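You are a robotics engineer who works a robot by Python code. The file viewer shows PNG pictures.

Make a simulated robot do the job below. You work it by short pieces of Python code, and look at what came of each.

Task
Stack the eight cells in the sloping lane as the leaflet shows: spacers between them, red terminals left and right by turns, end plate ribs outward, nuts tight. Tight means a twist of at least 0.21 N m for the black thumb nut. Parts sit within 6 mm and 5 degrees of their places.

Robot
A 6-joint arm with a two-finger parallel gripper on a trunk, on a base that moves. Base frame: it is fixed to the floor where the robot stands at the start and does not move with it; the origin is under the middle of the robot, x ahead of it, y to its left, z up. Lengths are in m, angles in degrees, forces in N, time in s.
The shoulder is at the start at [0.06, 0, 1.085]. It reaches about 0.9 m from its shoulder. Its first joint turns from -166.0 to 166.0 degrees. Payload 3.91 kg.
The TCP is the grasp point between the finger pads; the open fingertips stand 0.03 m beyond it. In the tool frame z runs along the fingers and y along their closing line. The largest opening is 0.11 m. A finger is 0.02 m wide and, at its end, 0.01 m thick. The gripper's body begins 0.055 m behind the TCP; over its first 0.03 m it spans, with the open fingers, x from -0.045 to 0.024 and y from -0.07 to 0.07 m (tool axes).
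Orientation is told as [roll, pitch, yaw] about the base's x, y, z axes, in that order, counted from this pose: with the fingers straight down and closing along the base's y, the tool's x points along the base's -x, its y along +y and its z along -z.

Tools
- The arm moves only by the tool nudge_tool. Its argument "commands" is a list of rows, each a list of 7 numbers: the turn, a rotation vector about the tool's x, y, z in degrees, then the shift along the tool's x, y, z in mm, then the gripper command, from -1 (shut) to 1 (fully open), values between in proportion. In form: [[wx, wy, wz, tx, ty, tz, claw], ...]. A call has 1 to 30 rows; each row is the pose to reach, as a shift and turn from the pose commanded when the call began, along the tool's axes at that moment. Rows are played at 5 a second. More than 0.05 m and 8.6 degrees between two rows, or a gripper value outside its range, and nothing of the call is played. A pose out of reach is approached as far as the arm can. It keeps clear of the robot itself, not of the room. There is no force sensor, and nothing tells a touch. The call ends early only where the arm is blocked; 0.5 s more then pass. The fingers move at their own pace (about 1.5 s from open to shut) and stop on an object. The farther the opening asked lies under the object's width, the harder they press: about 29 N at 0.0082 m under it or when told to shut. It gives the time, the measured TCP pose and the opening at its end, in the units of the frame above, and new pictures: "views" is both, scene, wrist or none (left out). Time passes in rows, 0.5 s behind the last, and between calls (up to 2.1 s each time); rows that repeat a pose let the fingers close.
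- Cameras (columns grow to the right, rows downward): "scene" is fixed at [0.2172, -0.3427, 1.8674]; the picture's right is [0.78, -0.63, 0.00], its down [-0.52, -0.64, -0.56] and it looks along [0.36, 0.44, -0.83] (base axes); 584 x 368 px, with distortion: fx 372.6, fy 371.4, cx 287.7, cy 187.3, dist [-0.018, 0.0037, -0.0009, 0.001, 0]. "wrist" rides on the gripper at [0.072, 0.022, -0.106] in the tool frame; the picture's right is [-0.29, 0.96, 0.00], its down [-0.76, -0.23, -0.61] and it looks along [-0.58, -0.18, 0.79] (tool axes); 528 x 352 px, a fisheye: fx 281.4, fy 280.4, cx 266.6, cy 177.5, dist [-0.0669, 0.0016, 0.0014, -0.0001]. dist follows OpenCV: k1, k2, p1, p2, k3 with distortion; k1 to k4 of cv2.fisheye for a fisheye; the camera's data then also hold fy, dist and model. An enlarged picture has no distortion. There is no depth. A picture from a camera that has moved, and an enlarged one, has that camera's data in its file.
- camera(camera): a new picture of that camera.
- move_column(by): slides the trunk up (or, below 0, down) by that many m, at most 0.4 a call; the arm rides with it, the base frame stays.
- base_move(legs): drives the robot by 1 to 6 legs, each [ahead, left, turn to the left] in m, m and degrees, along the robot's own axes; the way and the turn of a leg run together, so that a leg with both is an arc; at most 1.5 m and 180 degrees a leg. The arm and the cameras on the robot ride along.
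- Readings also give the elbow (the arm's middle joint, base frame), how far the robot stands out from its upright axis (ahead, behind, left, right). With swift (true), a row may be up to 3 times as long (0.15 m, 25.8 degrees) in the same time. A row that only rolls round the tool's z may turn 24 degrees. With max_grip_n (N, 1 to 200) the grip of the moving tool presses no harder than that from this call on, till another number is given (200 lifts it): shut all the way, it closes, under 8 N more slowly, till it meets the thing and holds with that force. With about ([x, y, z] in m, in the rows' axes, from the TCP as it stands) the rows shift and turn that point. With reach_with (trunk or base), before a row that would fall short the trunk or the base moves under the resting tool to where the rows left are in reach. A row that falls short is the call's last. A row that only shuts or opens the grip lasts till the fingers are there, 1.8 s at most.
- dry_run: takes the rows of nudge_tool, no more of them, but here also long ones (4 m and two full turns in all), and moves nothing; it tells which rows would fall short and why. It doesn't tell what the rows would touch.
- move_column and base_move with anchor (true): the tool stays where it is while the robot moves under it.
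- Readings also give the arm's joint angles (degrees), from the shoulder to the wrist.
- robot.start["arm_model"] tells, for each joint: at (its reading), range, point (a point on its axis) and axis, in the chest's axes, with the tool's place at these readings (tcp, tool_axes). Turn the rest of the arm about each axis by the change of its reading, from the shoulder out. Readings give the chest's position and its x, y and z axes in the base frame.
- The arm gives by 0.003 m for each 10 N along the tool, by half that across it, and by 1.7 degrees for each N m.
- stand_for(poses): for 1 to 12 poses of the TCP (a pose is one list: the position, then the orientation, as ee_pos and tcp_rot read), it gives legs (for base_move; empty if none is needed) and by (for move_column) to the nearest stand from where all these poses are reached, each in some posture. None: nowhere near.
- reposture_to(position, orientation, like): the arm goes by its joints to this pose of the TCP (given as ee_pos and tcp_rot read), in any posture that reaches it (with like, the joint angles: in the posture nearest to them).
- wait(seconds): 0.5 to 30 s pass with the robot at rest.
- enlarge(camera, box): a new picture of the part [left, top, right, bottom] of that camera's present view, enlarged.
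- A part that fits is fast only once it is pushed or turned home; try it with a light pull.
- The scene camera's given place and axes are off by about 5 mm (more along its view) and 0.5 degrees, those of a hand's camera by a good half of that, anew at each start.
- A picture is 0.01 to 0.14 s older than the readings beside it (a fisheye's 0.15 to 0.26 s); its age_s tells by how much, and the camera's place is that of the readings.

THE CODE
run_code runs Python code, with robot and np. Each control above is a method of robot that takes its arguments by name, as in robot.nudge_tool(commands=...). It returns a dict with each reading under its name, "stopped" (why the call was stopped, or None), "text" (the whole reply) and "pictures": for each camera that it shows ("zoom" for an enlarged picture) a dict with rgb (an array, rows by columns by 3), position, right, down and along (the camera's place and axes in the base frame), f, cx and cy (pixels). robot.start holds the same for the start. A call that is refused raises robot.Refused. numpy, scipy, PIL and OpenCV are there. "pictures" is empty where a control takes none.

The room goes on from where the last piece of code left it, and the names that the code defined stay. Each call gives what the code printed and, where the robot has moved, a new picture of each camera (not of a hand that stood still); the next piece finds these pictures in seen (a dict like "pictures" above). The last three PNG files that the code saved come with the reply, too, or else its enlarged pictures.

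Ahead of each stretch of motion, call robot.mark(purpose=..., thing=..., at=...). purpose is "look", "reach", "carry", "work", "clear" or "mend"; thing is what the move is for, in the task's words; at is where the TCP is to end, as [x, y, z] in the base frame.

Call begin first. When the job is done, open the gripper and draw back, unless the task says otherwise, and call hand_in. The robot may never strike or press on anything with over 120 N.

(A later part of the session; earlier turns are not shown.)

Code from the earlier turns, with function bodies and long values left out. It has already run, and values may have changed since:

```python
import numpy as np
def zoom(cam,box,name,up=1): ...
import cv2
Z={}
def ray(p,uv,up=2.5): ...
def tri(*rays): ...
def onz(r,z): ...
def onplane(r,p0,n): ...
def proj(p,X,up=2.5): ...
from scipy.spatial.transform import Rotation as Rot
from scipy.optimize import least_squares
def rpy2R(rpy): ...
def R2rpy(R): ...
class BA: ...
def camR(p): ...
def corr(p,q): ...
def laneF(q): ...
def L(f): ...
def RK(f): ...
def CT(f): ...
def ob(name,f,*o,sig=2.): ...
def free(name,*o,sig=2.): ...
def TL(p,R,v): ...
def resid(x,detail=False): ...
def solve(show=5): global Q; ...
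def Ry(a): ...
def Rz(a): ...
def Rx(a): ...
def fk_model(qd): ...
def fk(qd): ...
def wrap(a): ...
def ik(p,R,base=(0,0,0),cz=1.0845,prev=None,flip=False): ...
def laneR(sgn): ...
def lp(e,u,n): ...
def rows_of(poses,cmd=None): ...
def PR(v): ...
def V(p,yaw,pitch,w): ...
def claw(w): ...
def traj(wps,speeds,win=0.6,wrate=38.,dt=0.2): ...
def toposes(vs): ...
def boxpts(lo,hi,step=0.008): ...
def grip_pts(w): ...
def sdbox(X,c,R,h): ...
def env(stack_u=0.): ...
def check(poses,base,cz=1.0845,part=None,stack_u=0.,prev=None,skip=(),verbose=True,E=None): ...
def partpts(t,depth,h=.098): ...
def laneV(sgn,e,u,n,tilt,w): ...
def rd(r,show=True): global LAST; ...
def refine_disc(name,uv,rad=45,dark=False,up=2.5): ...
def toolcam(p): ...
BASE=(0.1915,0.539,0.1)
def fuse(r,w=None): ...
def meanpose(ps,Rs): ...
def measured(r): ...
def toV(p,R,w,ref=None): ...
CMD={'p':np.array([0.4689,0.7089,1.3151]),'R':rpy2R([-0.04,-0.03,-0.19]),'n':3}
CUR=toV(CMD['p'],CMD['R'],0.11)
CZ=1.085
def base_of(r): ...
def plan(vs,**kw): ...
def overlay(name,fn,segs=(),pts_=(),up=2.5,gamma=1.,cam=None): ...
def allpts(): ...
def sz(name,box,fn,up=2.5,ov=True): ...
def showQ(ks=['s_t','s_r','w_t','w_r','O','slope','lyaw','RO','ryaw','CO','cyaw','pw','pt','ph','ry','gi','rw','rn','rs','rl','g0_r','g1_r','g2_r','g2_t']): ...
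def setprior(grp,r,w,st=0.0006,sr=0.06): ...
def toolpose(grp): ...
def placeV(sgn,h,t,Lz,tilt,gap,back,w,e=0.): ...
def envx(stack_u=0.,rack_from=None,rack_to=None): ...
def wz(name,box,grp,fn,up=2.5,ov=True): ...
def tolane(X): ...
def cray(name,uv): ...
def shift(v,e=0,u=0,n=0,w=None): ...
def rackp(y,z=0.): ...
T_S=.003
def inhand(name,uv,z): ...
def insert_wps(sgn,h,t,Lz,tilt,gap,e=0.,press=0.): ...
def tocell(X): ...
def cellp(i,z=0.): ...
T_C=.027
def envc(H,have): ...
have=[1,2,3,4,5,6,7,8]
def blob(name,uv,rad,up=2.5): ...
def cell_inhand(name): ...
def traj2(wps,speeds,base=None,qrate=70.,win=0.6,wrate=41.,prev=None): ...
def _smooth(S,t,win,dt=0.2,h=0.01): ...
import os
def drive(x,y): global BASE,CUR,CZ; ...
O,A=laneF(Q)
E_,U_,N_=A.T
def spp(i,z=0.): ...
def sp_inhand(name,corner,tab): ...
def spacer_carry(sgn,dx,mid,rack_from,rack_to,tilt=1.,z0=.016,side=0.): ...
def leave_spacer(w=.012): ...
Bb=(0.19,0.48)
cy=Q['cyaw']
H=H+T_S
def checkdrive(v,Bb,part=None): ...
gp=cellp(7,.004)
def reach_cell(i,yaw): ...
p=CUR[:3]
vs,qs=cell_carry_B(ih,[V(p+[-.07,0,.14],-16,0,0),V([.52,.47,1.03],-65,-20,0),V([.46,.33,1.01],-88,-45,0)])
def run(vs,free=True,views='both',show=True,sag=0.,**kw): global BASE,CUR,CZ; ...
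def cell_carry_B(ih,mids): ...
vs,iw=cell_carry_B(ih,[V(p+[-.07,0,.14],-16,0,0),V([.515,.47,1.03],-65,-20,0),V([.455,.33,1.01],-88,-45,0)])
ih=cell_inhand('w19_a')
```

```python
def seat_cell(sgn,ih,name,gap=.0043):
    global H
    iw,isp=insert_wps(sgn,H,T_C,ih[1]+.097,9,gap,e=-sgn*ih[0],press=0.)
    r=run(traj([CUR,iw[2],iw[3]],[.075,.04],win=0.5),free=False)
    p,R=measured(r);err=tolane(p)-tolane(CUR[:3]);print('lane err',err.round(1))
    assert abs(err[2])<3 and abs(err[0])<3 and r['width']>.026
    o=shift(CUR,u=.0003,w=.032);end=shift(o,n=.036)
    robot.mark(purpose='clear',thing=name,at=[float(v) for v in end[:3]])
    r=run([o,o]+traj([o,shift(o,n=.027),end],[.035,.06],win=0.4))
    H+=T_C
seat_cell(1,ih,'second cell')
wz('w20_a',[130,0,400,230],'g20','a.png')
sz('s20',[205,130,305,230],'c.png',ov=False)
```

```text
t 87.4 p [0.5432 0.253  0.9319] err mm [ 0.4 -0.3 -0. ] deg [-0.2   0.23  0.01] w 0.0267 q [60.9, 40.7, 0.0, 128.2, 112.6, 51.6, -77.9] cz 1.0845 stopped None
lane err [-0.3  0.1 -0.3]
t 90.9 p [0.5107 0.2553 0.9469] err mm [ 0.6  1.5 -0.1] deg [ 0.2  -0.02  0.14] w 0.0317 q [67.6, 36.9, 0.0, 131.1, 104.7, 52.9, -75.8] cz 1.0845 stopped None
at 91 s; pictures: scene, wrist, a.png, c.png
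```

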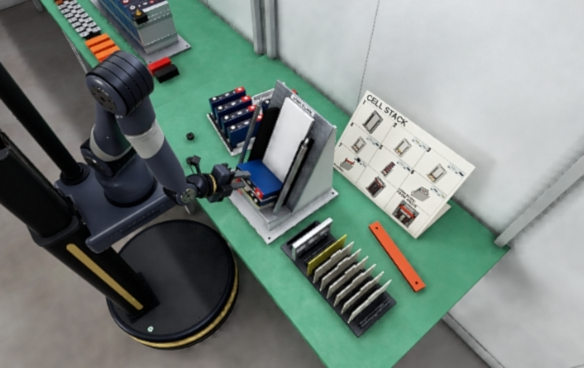

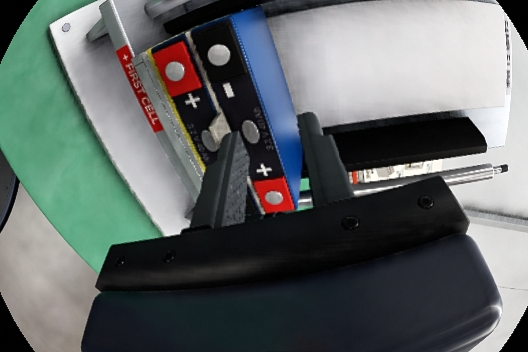

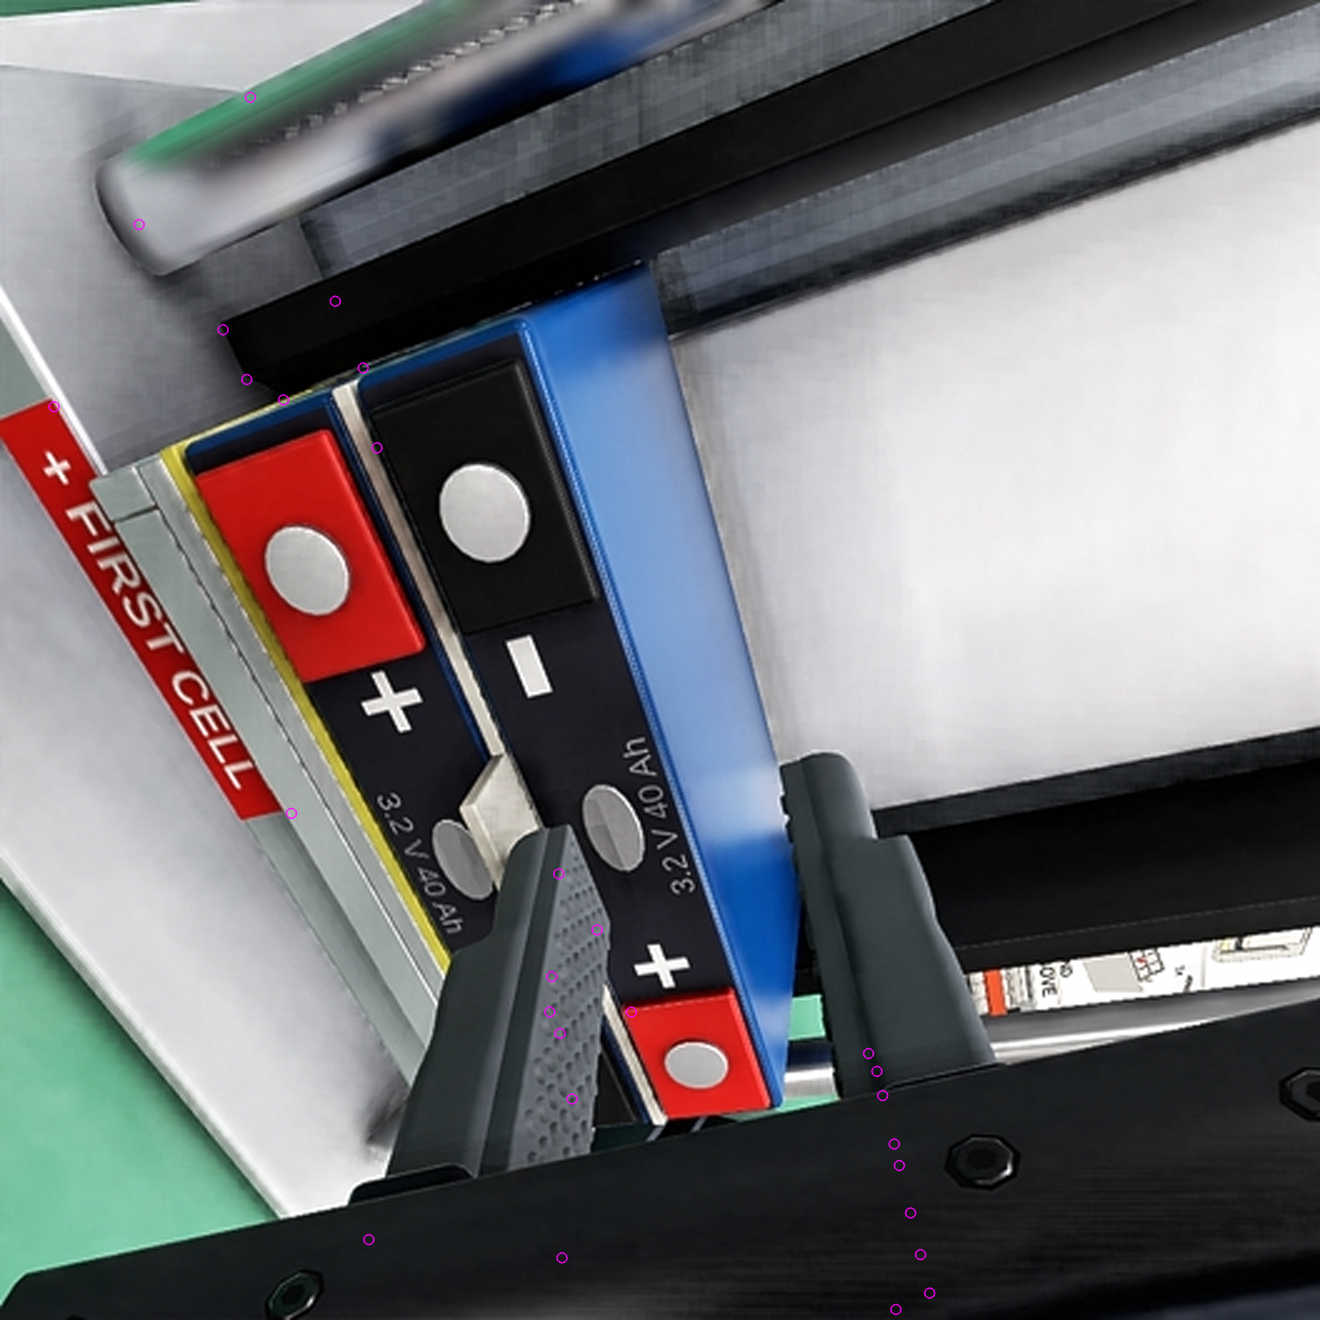

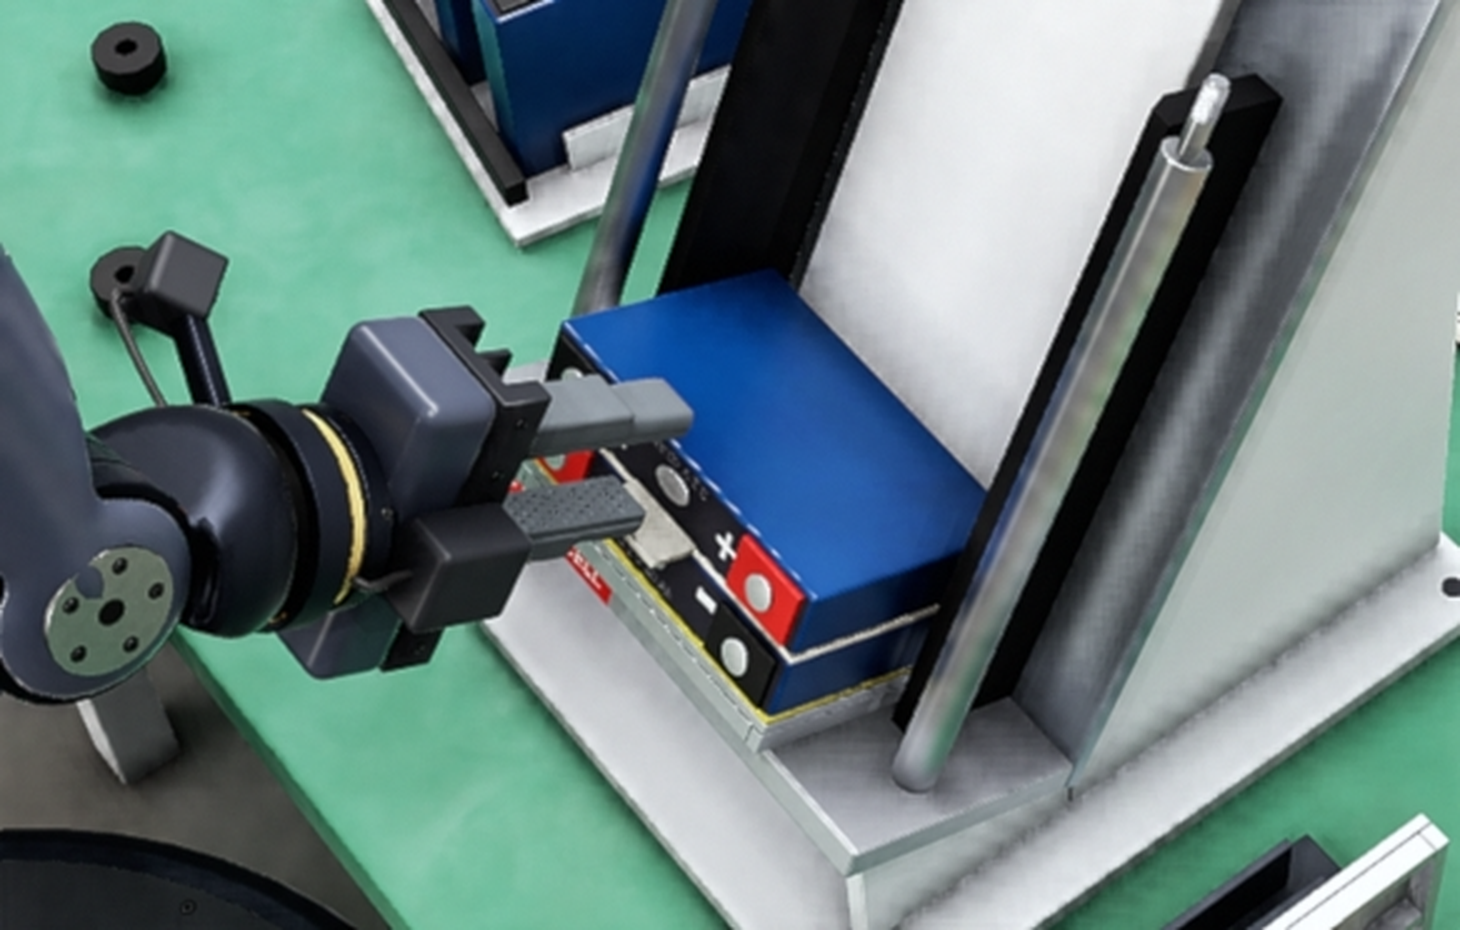

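```python
def stackcheck(name,n,sides=(-1,1)):
    c=corr(Z[name],Q)
    for k in range(n):
        for s in sides:
            X=lp(s*.054,.0305+.03*k,.1025);uv=proj(c,X)[0]
            try:
                d,a=blob(name,uv,32);Y=tolane(onplane(ray(c,d),X,E_))
                print('cell',k+1,'side',s,'u %.1f n %.1f'%(Y[1],Y[2]),'area',a)
            except Exception as ex: print(k,s,ex)
stackcheck('s20',2,(-1,))
def reach_spacer(i,mid,first=None):
    ry=Q['ryaw'];wo=.016;gp=spp(i,.016);sg=np.sign(CUR[3]-ry)
    vs=traj2([CUR,shift(CUR,u=.02,n=.025,w=.026),mid,V(gp+[-.015,.02,.075],ry+3*sg,sg,wo),V(gp+[0,0,.04],ry,0,wo),V(gp,ry,0,wo)],[.13,.23,.23,.15,.08])
    E=envc(H,have);E['rack']=(rackp(-.18,-.04),Rz(ry),np.array([.074,.145,.04]))
    qs=plan(vs,E=E);assert qs is not None
    c=vs[-1].copy();c[5]=0
    return vs+[vs[-1],c],gp
vs,gp=reach_spacer(1,V([.50,.12,1.01],-50,-27,.016))
robot.mark(purpose='reach',thing='second spacer',at=[float(v) for v in gp])
r=run(vs,free=False)
wz('w21_a',[170,0,340,230],'g21','a.png')
```

```text
cell 1 side -1 u 30.9 n 103.2 area 754
cell 2 side -1 u 61.2 n 103.5 area 771
rows 21 qmin [ 58.  28.   0.  30.   0.  51. -75.] qmax [ 72.  74.   0. 131. 104.  80. -30.] dqmax [ 2.  5.  0.  8. 13.  4. 11.]
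  near: {'fingers/stack': (np.float64(15.5), 0), 'fingers/tabs': (np.float64(0.5), 0), 'fingers/rack': (np.float64(4.2), 20)}
  dry: every row is in reach
t 96.4 p [ 0.5974 -0.0883  0.8985] err mm [ 1.9 -0.6 -0.4] deg [ 0.13  0.   -0.1 ] w 0.0018 q [58.2, 73.9, 0.0, 30.1, 0.1, 76.1, -57.5] cz 1.0848 stopped None
at 96 s; pictures: scene, wrist, a.png
```

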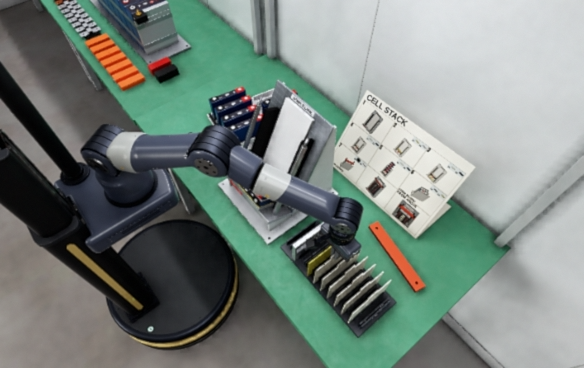

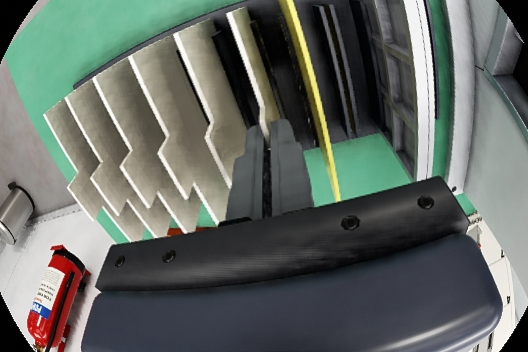

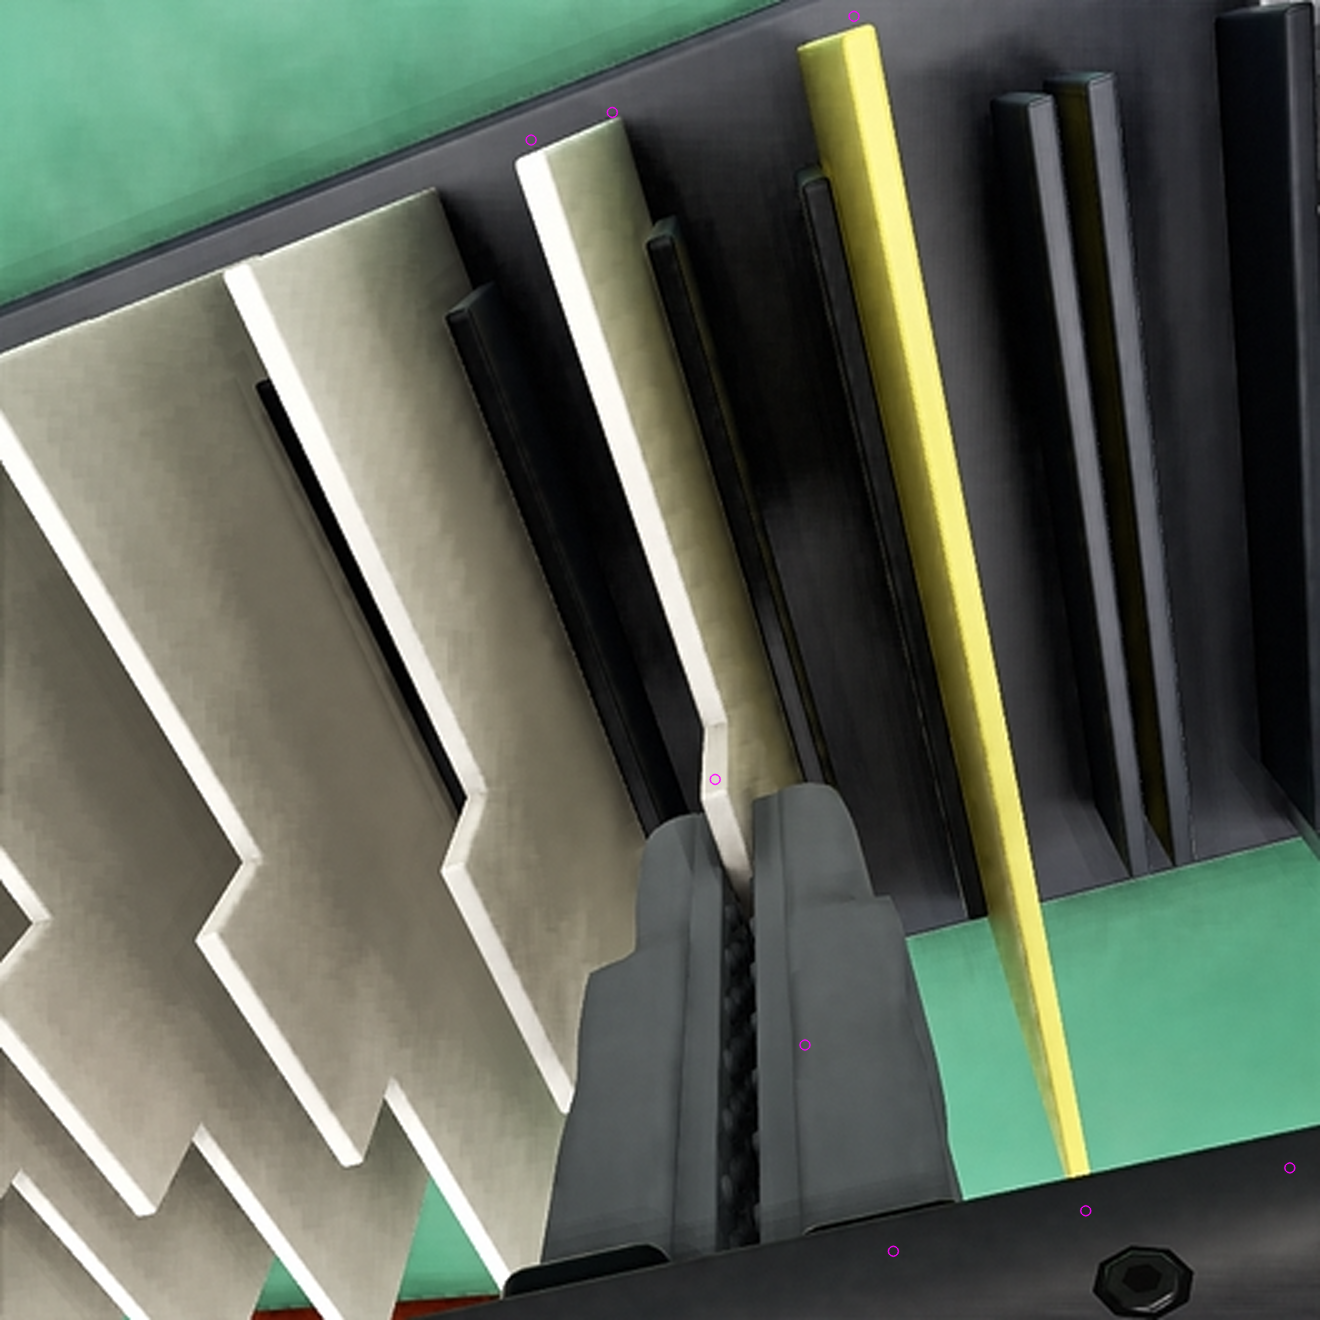

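```python
def sp_dx(name,corner):
    x=inhand(name,corner,.034);print('near corner',x);return (x[0]-73.8)/1000
dx=sp_dx('w21_a',(530,155))
vs,qs=spacer_carry(1,dx,V([.475,.10,1.06],-50,-24,0),-.105,-.292,side=.012)
robot.mark(purpose='carry',thing='second spacer',at=[float(v) for v in vs[-1][:3]])
r=run(vs,free=False)
wz('w22_a',[130,0,400,230],'g22','a.png')
sz('s22',[205,120,305,220],'b.png',ov=False)
```

```text
near corner [74.4425 -0.1901 34.    ]
rows 27 qmin [ 58.  23.   0.  31.   0.  62. -85.] qmax [ 83.  73.   0. 134. 109.  85. -28.] dqmax [ 3.  5.  0.  8. 10.  3. 10.]
  near: {'fingers/rack': (np.float64(-12.4), 0), 'part/table': (np.float64(8.6), 0), 'part/rack': (np.float64(-36.1), 0), 'part/stack': (np.float64(2.0), 26), 'part/tabs': (np.float64(2.0), 26), 'part/rod-1': (np.float64(18.9), 15), 'part/rod1': (np.float64(23.6), 22), 'part/rail1': (np.float64(2.6), 22), 'part/rail-1': (np.float64(1.4), 25), 'fingers/tabs': (np.float64(-4.7), 26), 'fingers/stack': (np.float64(0.5), 26), 'part/floor': (np.float64(0.3), 26), 'part/back': (np.float64(10.3), 26)}
  dry: every row is in reach
t 103.0 p [0.5198 0.2526 0.94  ] err mm [ 0.2  0.4 -0.8] deg [-0.05 -0.07  0.08] w 0.0018 q [68.9, 44.7, 0.0, 130.2, 109.4, 63.0, -84.8] cz 1.0847 stopped None
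at 103 s; pictures: scene, wrist, a.png, b.png
```

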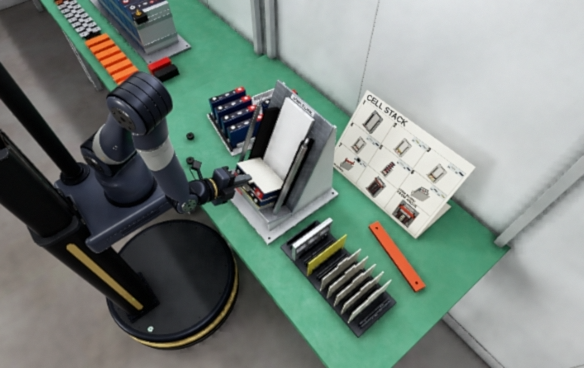

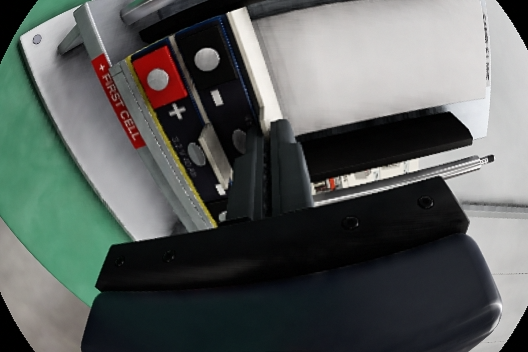

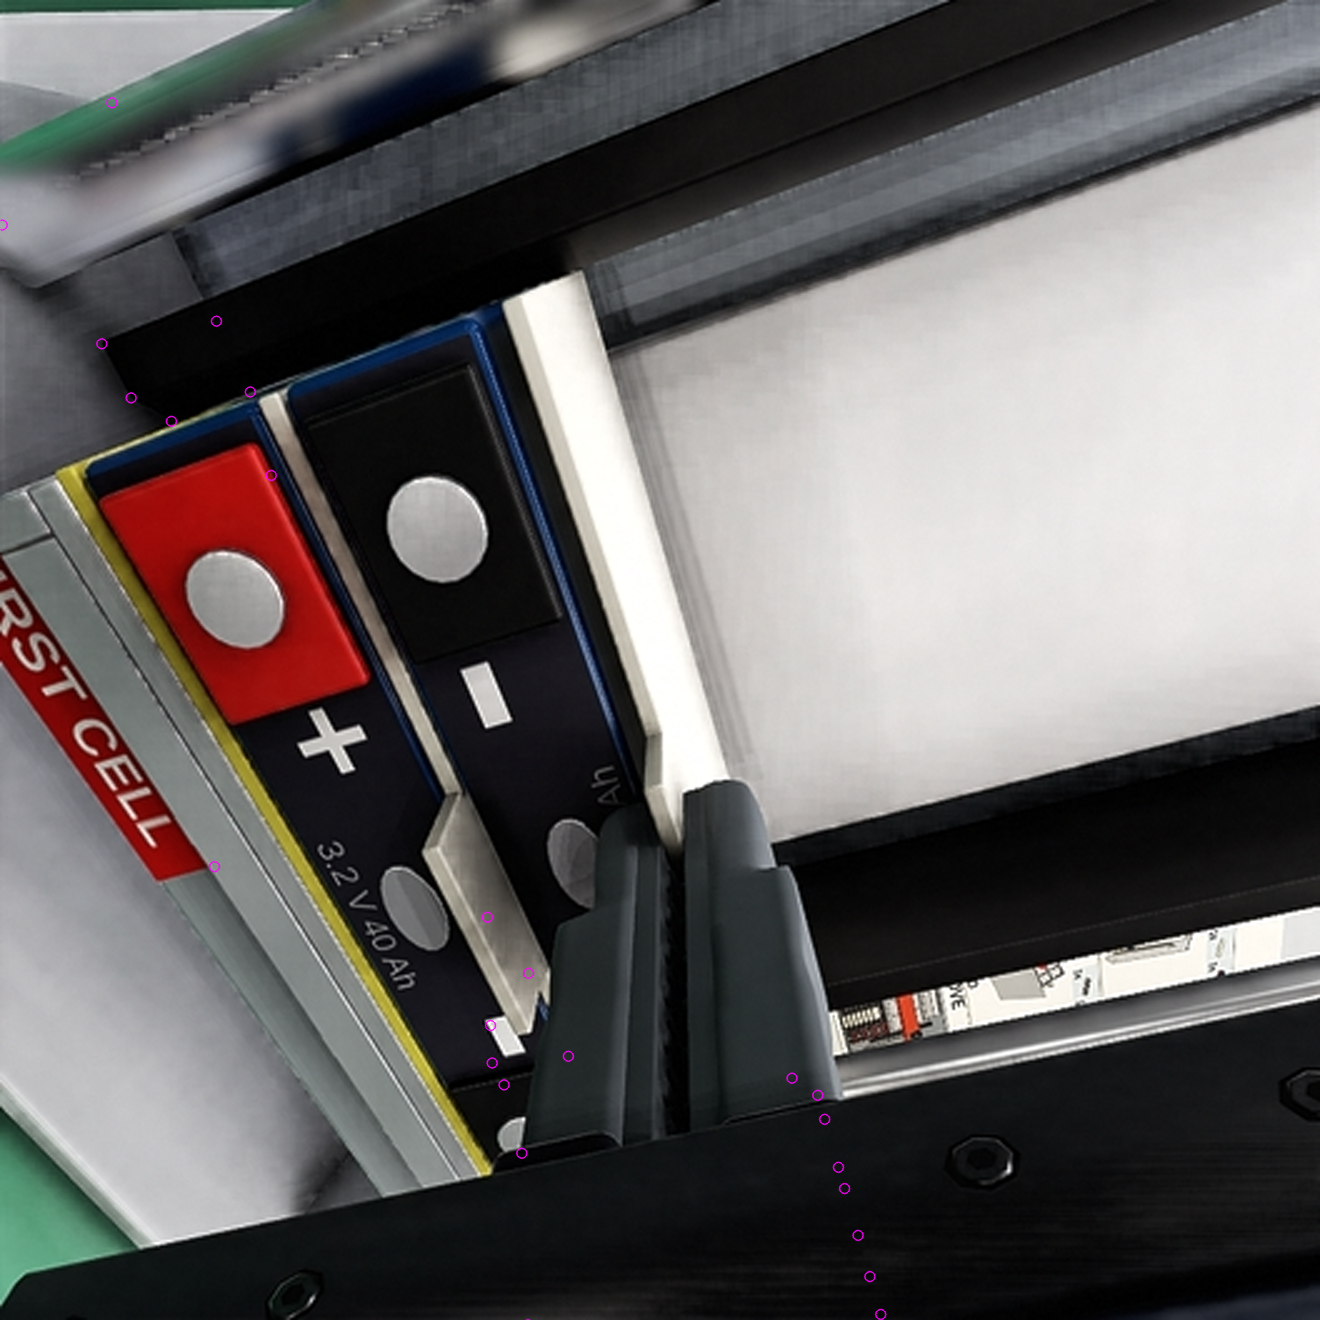

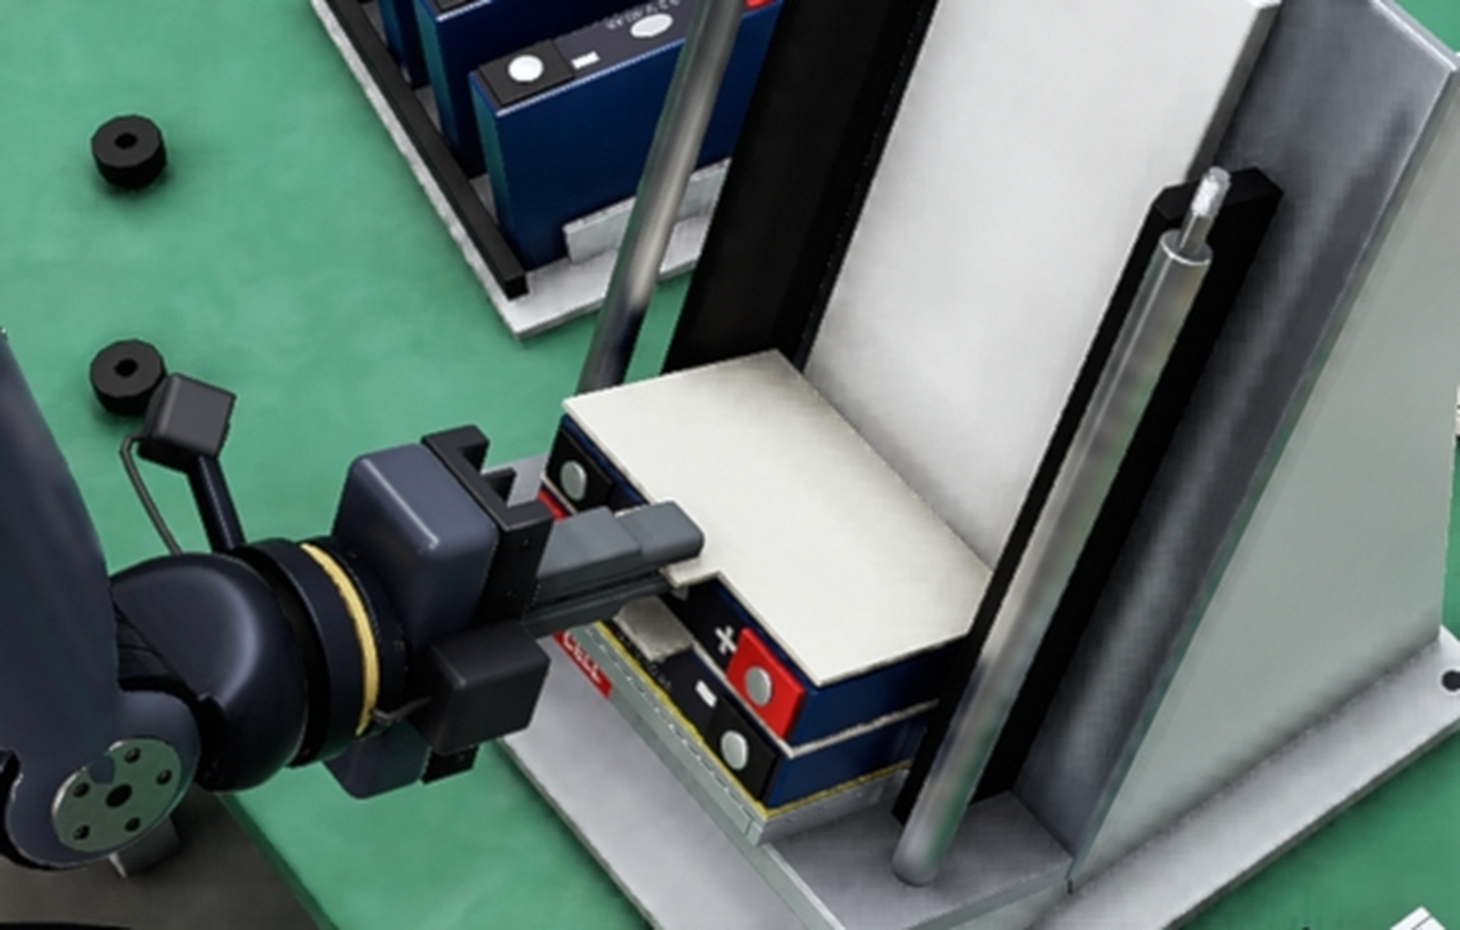

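```python
def release_spacer(name):
    global H
    o,o2=leave_spacer()
    robot.mark(purpose='clear',thing=name,at=[float(v) for v in o2[:3]])
    run([o]+traj([o,o2],[.07],win=0.4));H+=T_S
def lane_to_cell(i,mid):
    cy=Q['cyaw'];gp=cellp(i,.004);wo=.04
    d=mid[:3]-gp;d[2]=0;d*=.04/np.linalg.norm(d)
    vs=traj2([CUR,shift(CUR,u=.015,n=.015,w=.016),mid,V(gp+d+[0,0,.09],cy-3,-1,wo),V(gp+[0,0,.045],cy,0,wo),V(gp,cy,0,wo)],[.13,.23,.23,.16,.08])
    qs=plan(vs,E=envc(H,have));assert qs is not None
    c=vs[-1].copy();c[5]=0
    return vs+[vs[-1],c],gp
release_spacer('second spacer')
vs,gp=lane_to_cell(6,V([.53,.45,1.01],-55,-30,.04))
robot.mark(purpose='reach',thing='third cell',at=[float(v) for v in gp])
r=run(vs,free=False)
wz('w23_a',[130,0,400,230],'g23','b.png',ov=False);ih=cell_inhand('w23_a');os.remove('b.png')
sz('s23',[205,120,305,220],'c.png',ov=False)
```

```text
t 104.3 p [0.4904 0.2523 0.9509] err mm [-1.  -0.4 -0.4] deg [-0.1  -0.17 -0.02] w 0.0118 q [75.8, 42.1, 0.0, 132.1, 102.2, 63.5, -83.8] cz 1.0847 stopped None
rows 22 qmin [ -5.   6.   0.  40.  -0.  36. -83.] qmax [ 76.  71.   0. 136. 102.  72.  19.] dqmax [10.  7.  0. 13. 10.  7. 14.]
  near: {'fingers/tabs': (np.float64(16.5), 0), 'body/rod1': (np.float64(9.9), 11), 'body/gusset': (np.float64(22.9), 11), 'body/back': (np.float64(15.9), 12), 'fingers/c5': (np.float64(10.6), 21), 'fingers/c6': (np.float64(6.5), 18)}
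  dry: every row is in reach
t 110.2 p [0.8855 0.5293 0.8727] err mm [ 1.2  0.3 -0.2] deg [-0.02  0.09 -0.03] w 0.0267 q [-5.1, 71.3, 0.0, 40.3, 0.0, 68.4, 15.1] cz 1.0846 stopped None
in hand: dx 0.5  top z 8.1  dy -0.1 res [ 0.1 -0.1 -0.2  0.1] areas 12007 5674 [549.2 533.9] [690.6 924.6]
at 110 s; pictures: scene, wrist, c.png
```

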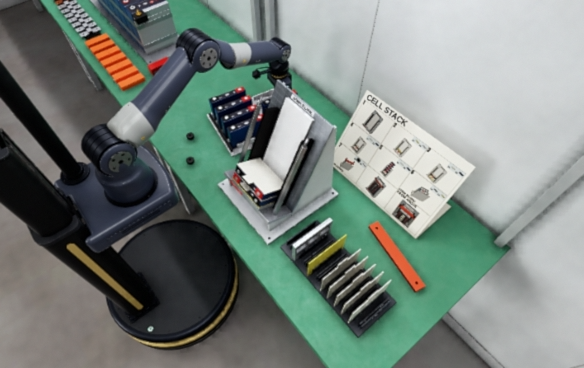

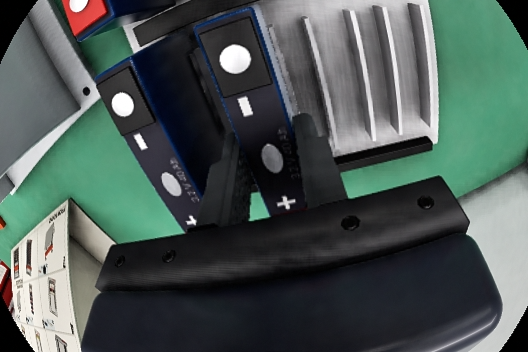

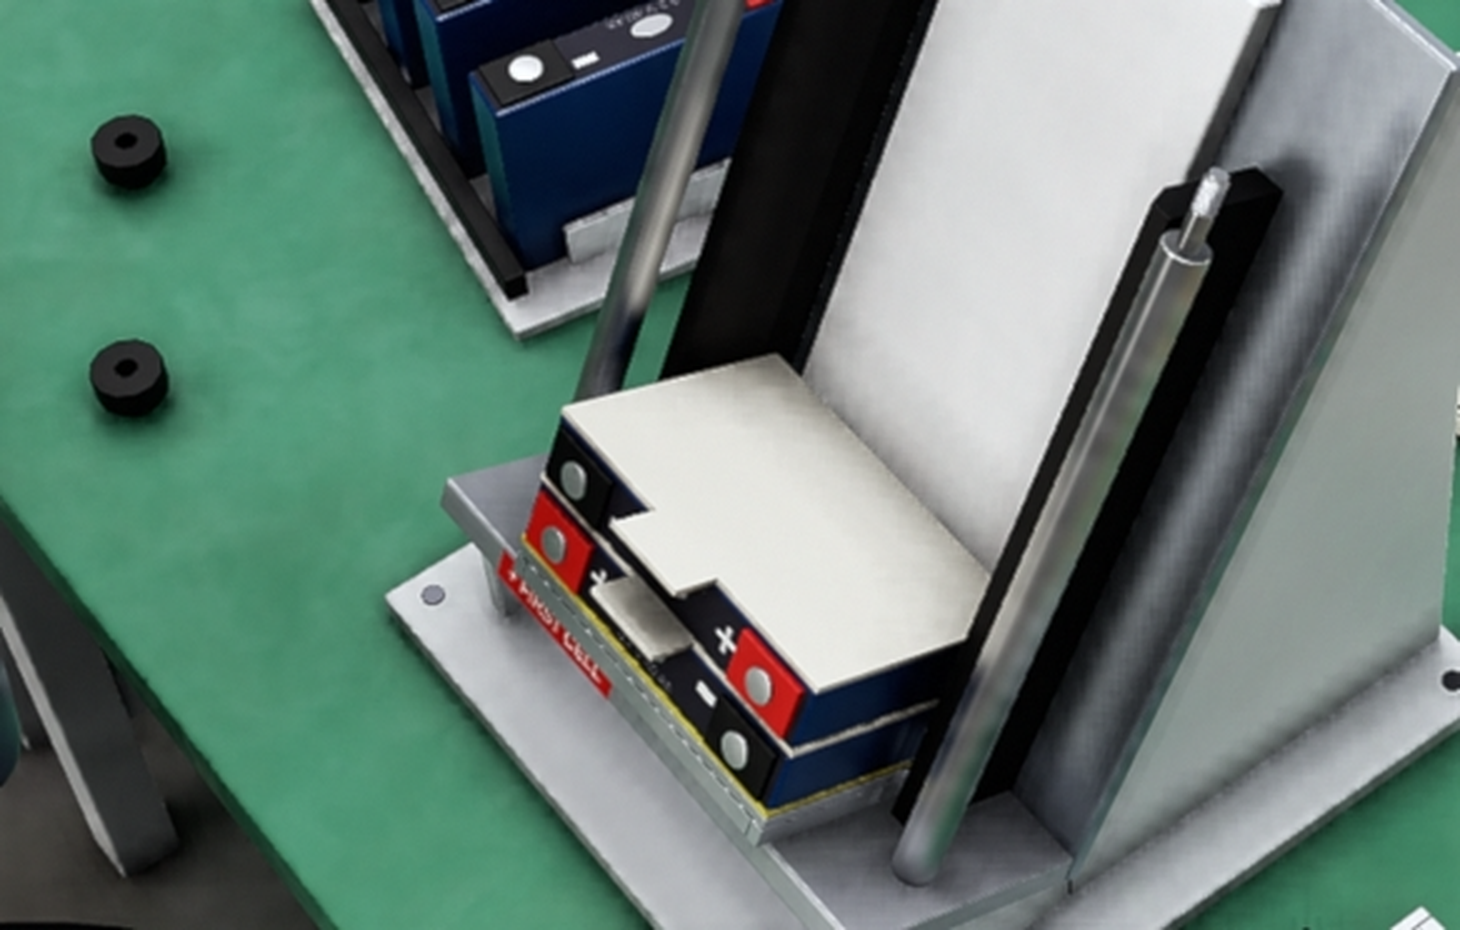

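```python
def clearance(vs,base=None,part=None,E=None):
    base=base or BASE;mins={};prev=np.array(LAST['joint angles'],float);E=E or envc(H,have)
    P_=toposes(vs)
    for i,(p,R,g) in enumerate(P_):
        G=grip_pts((g+1)*.055)
        if part is not None: G['part']=part
        for k,X in G.items():
            X=X@R.T+p
            for n,bx in E.items():
                d=sdbox(X,*bx).min()
                if d<mins.get((k,n),1): mins[(k,n)]=d
    return mins
def bodysafe(vs,lim=.018,part=None,E=None):
    m=clearance(vs,part=part,E=E)
    bad={k:round(1000*d,1) for k,d in m.items() if (k[0]=='body' and d<lim) or (k[0] in('part','fingers') and k[1] in('rod1','rod-1','gusset') and d<.012)}
    assert not bad,bad
def cell_via_A(i,ih,name,Ab=(0.10,0.03)):
    have.remove(i);cy=Q['cyaw'];part=partpts(T_C,.022,.097)
    leg=np.array([Ab[0]-BASE[0],Ab[1]-BASE[1],0])
    TA=np.array([.48+.3*(H-.0165),.235,1.02+.85*(H-.0165)]);p=CUR[:3].copy()
    vs=traj2([CUR,V(p+[0,0,.04],cy,0,0),V(p+[-.003,0,.118],cy,0,0),V(p+[-.05,0.02,.15],cy+10,0,0),V(TA-leg,Q['lyaw']+90,0,0)],[.11,.2,.22,.23],win=0.7)
    assert plan(vs,part=part,E=envc(H,have)) is not None;bodysafe(vs,part=part)
    assert checkdrive(vs[-1],Ab,part)>.025
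    iw,isp=insert_wps(-1,H,T_C,ih[1]+.097,9,.0043,e=ih[0])
    robot.mark(purpose='carry',thing=name,at=[float(v) for v in iw[-1][:3]])
    r=run(vs,sag=.001);assert r['width']>.026
    r=drive(*Ab);assert r['width']>.026 and not r['stopped']
    vs=traj2([CUR,iw[0],iw[1]],[.15,.12],win=0.7,wrate=38)
    assert plan(vs,part=part,E=envc(H,have)) is not None;bodysafe(vs,part=part)
    run(vs,sag=.001)
cell_via_A(6,ih,'third cell')
wz('w24_a',[130,0,400,230],'g24','a.png');ih=cell_inhand('w24_a')
sz('s24',[205,120,305,220],'c.png',ov=False)
```

```text
rows 20 qmin [-31.  20.   0.  40.   0.  67. -58.] qmax [-5. 71.  0. 93.  0. 78. 15.] dqmax [3. 6. 0. 7. 0. 3. 6.]
  near: {'part/table': (np.float64(8.0), 0), 'part/c2': (np.float64(17.8), 4)}
  dry: every row is in reach
drive clearance (np.float64(0.03401526671666892), 'tabs', np.float64(0.77))
t 115.2 p [0.589  0.6789 1.0701] err mm [ 0.1 -1.9 -0.9] deg [-0.01  0.26 -0.29] w 0.0267 q [-31.2, 20.5, 0.0, 92.9, 0.2, 66.8, -58.0] cz 1.0858 stopped None
t 118.0 base [0.1005 0.0354 0.0974] tcp [0.4974 0.2406 1.0697] vs carried [ 0.1 -2.  -1.3] rot [-0.34 -0.01  0.18] stopped None
rows 15 qmin [ -53.   14.    0.   93. -108.   34.  -58.] qmax [-31.  30.   0. 123.  -0.  66.  58.] dqmax [ 3.  4.  0.  4. 13.  8. 14.]
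  near: {'part/tabs': (np.float64(16.3), 14), 'part/stack': (np.float64(16.3), 14), 'part/rod1': (np.float64(22.5), 13), 'part/rod-1': (np.float64(23.4), 12), 'part/rail1': (np.float64(9.1), 14), 'part/rail-1': (np.float64(9.3), 14)}
  dry: every row is in reach
t 121.4 p [0.5144 0.2529 0.9884] err mm [-0.6 -0.5 -2. ] deg [-0.23  0.21  0.17] w 0.0267 q [-50.3, 30.4, 0.0, 122.1, -108.0, 43.0, 58.1] cz 1.0852 stopped None
in hand: dx 0.7  top z 8.3  dy -0.3 res [ 0.1 -0.  -0.2  0.1] areas 12233 5597 [547.5 532. ] [689.3 922.9]
at 121 s; pictures: scene, wrist, a.png, c.png
```

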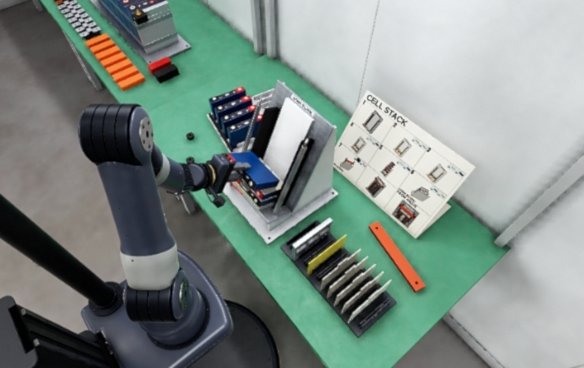

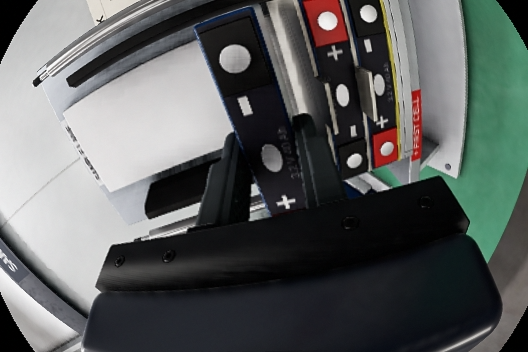

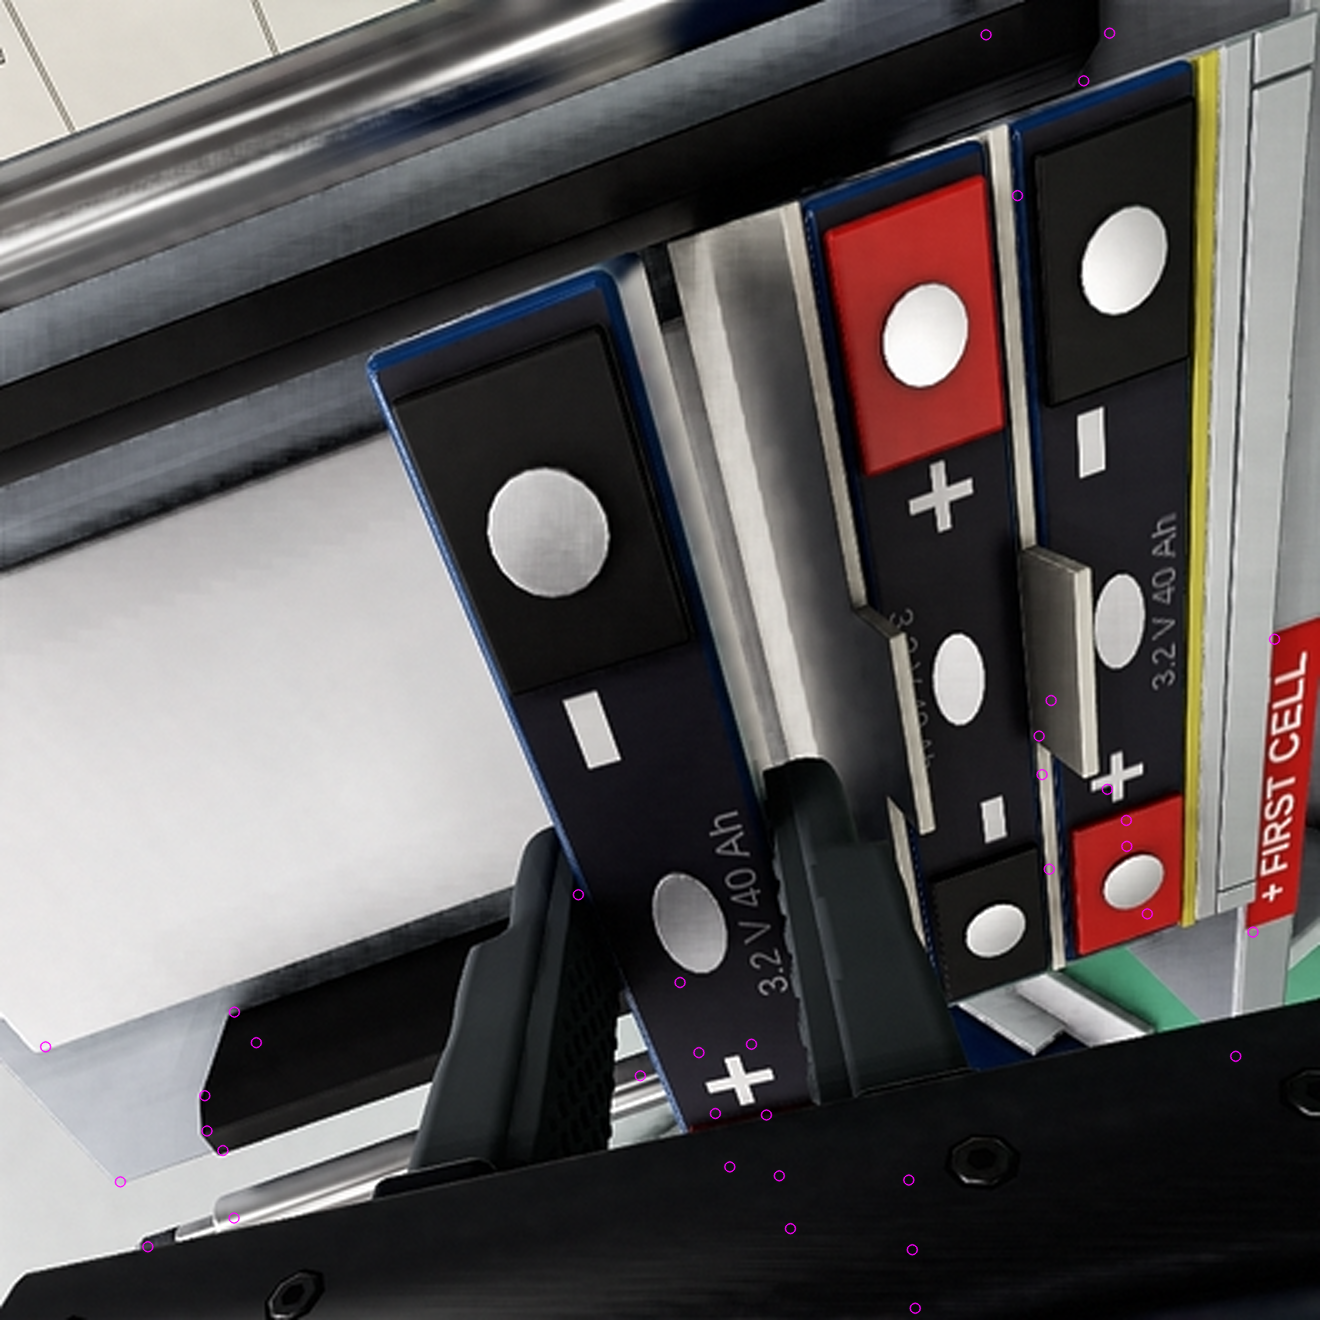

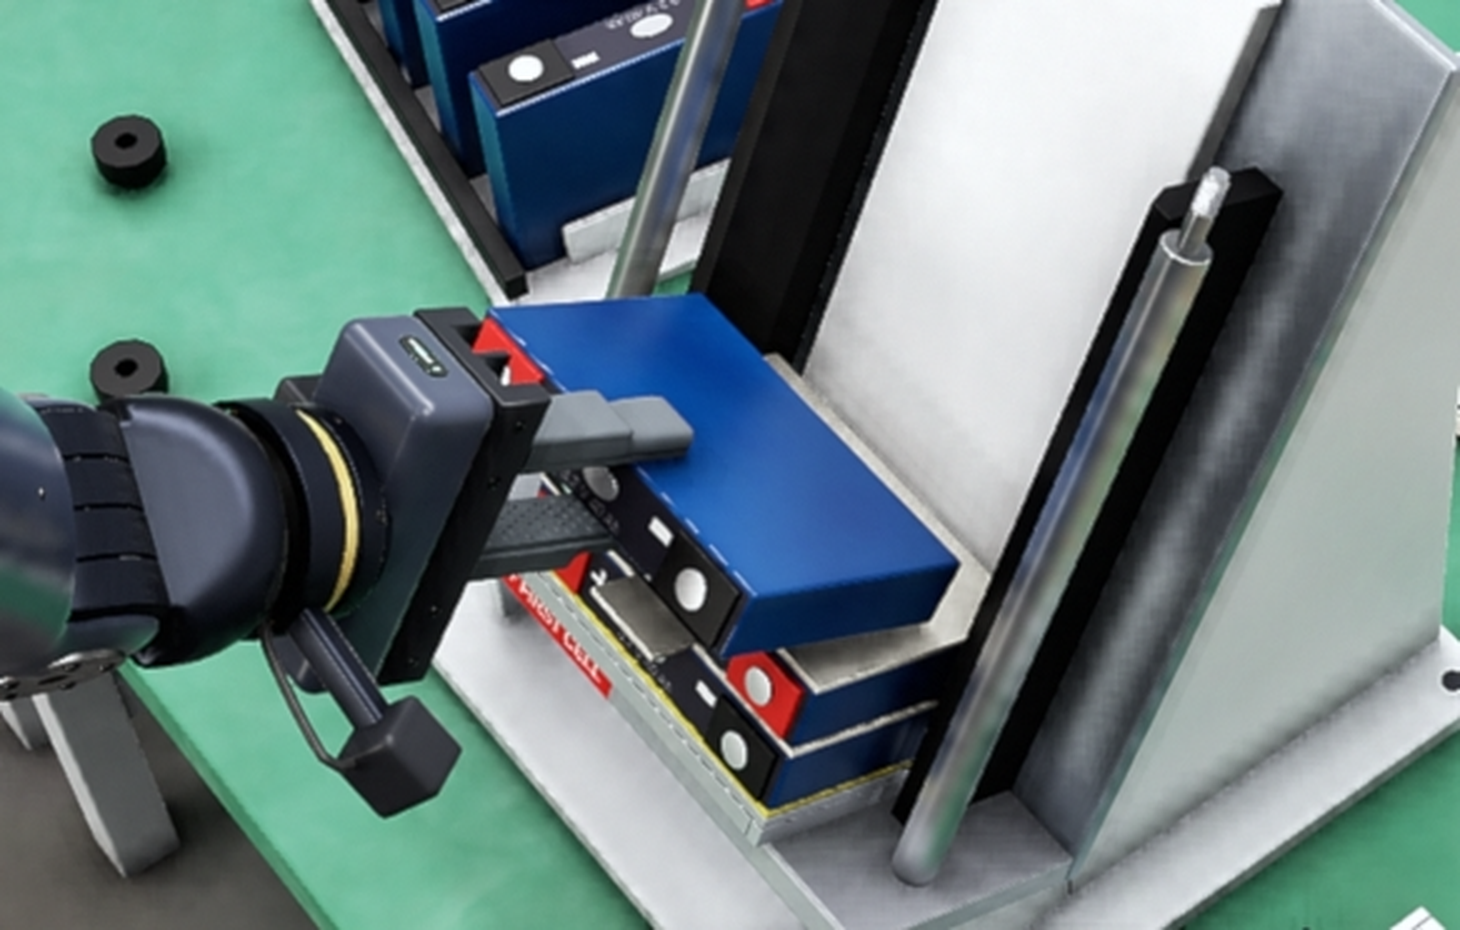

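```python
def vis_tool(name,ncell,sgn):
    """true TCP (lane mm) against the cells already stacked, from their terminal discs and vents"""
    g=Z[name]['grp'];c=corr(Z[name],Q);pt,Rt=toolpose(g);obs=[]
    for k in range(max(0,ncell-2),ncell):
        for e,n,rad in [(sgn*.054,.102,75),(0,.0985,65),(-sgn*.054,.102,50)]:
            X=lp(e,.030+.03*k,n);uv=proj(c,X)[0]
            if not(rad<uv[0]<1320-rad and rad<uv[1]<1320-rad): continue
            d,a=blob(name,uv,rad)
            # expected area of a 13 mm disc
            ring=np.array([proj(c,X+.0065*(np.cos(t)*E_*(1.3 if e==0 else 1)+np.sin(t)*U_*(.77 if e==0 else 1)))[0] for t in np.linspace(0,2*np.pi,24)[:-1]],np.float32)
            ra=a/cv2.contourArea(ring);ok=0.75<ra<1.2 and np.linalg.norm(d-uv)<25
            if e!=0 and ok: obs.append((X,d))
            print('  ',k+1,e,(d-uv).round(1),round(ra,2),ok)
    def f(x):
        cc=dict(c);cc['position']=c['position']+A@x
        return np.concatenate([proj(cc,X)[0]-d for X,d in obs]+[x/np.array([.002,.002,.0007])])
    s=least_squares(f,np.zeros(3),x_scale=1e-3)
    true=tolane(pt)+1000*s.x
    print('true',true.round(1),'cmd',tolane(CMD['p']).round(1),'diff',(true-tolane(CMD['p'])).round(1),'res',s.fun.round(1))
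    return true-tolane(CMD['p'])
df=vis_tool('w24_a',2,-1)
df19=None
```

```text
1 -0.054 [-5.   3.3] 0.92 True
   1 0 [-17.1   1.5] 1.44 False
   1 0.054 [-4.3 -1.9] 0.94 True
   2 -0.054 [-1.8  4.6] 0.91 True
   2 0 [-2.1  0.8] 0.94 True
   2 0.054 [-2.1 -0.1] 0.95 True
true [ -0.5 120.5 156.7] cmd [  0.2 122.  156. ] diff [-0.7 -1.5  0.8] res [ 0.5  0.9  1.1  1.3 -1.1 -1.1 -0.3 -0.8 -0.2 -0.   1.6]
at 121 s; pictures: none, as the robot has not moved
```

```python
def apply_df(df): CMD['p']=CMD['p']+A@np.array([.8*df[0],.8*(df[1]+1.5),0])/1000
apply_df(df)
seat_cell(-1,ih,'third cell')
wz('w25_a',[130,0,400,230],'g25','a.png',ov=False)
sz('s25',[205,120,305,220],'c.png',ov=False);stackcheck('s25',3,(-1,))
```

```text
t 123.1 p [0.5551 0.253  0.9589] err mm [-0.4 -0.1 -0.1] deg [-0.2   0.13  0.08] w 0.0267 q [-44.7, 38.1, 0.0, 117.2, -116.8, 41.9, 63.3] cz 1.0852 stopped None
lane err [-0.1 -0.3  0.3]
t 125.4 p [0.5229 0.2523 0.9737] err mm [ 0.1 -1.2 -0.4] deg [-0.22 -0.12  0.15] w 0.0316 q [-49.1, 33.9, 0.0, 121.3, -112.1, 43.8, 62.2] cz 1.0853 stopped None
cell 1 side -1 u 30.9 n 103.3 area 754
cell 2 side -1 u 61.1 n 103.6 area 779
cell 3 side -1 u 89.7 n 102.4 area 832
at 125 s; pictures: scene, wrist, a.png, c.png
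```

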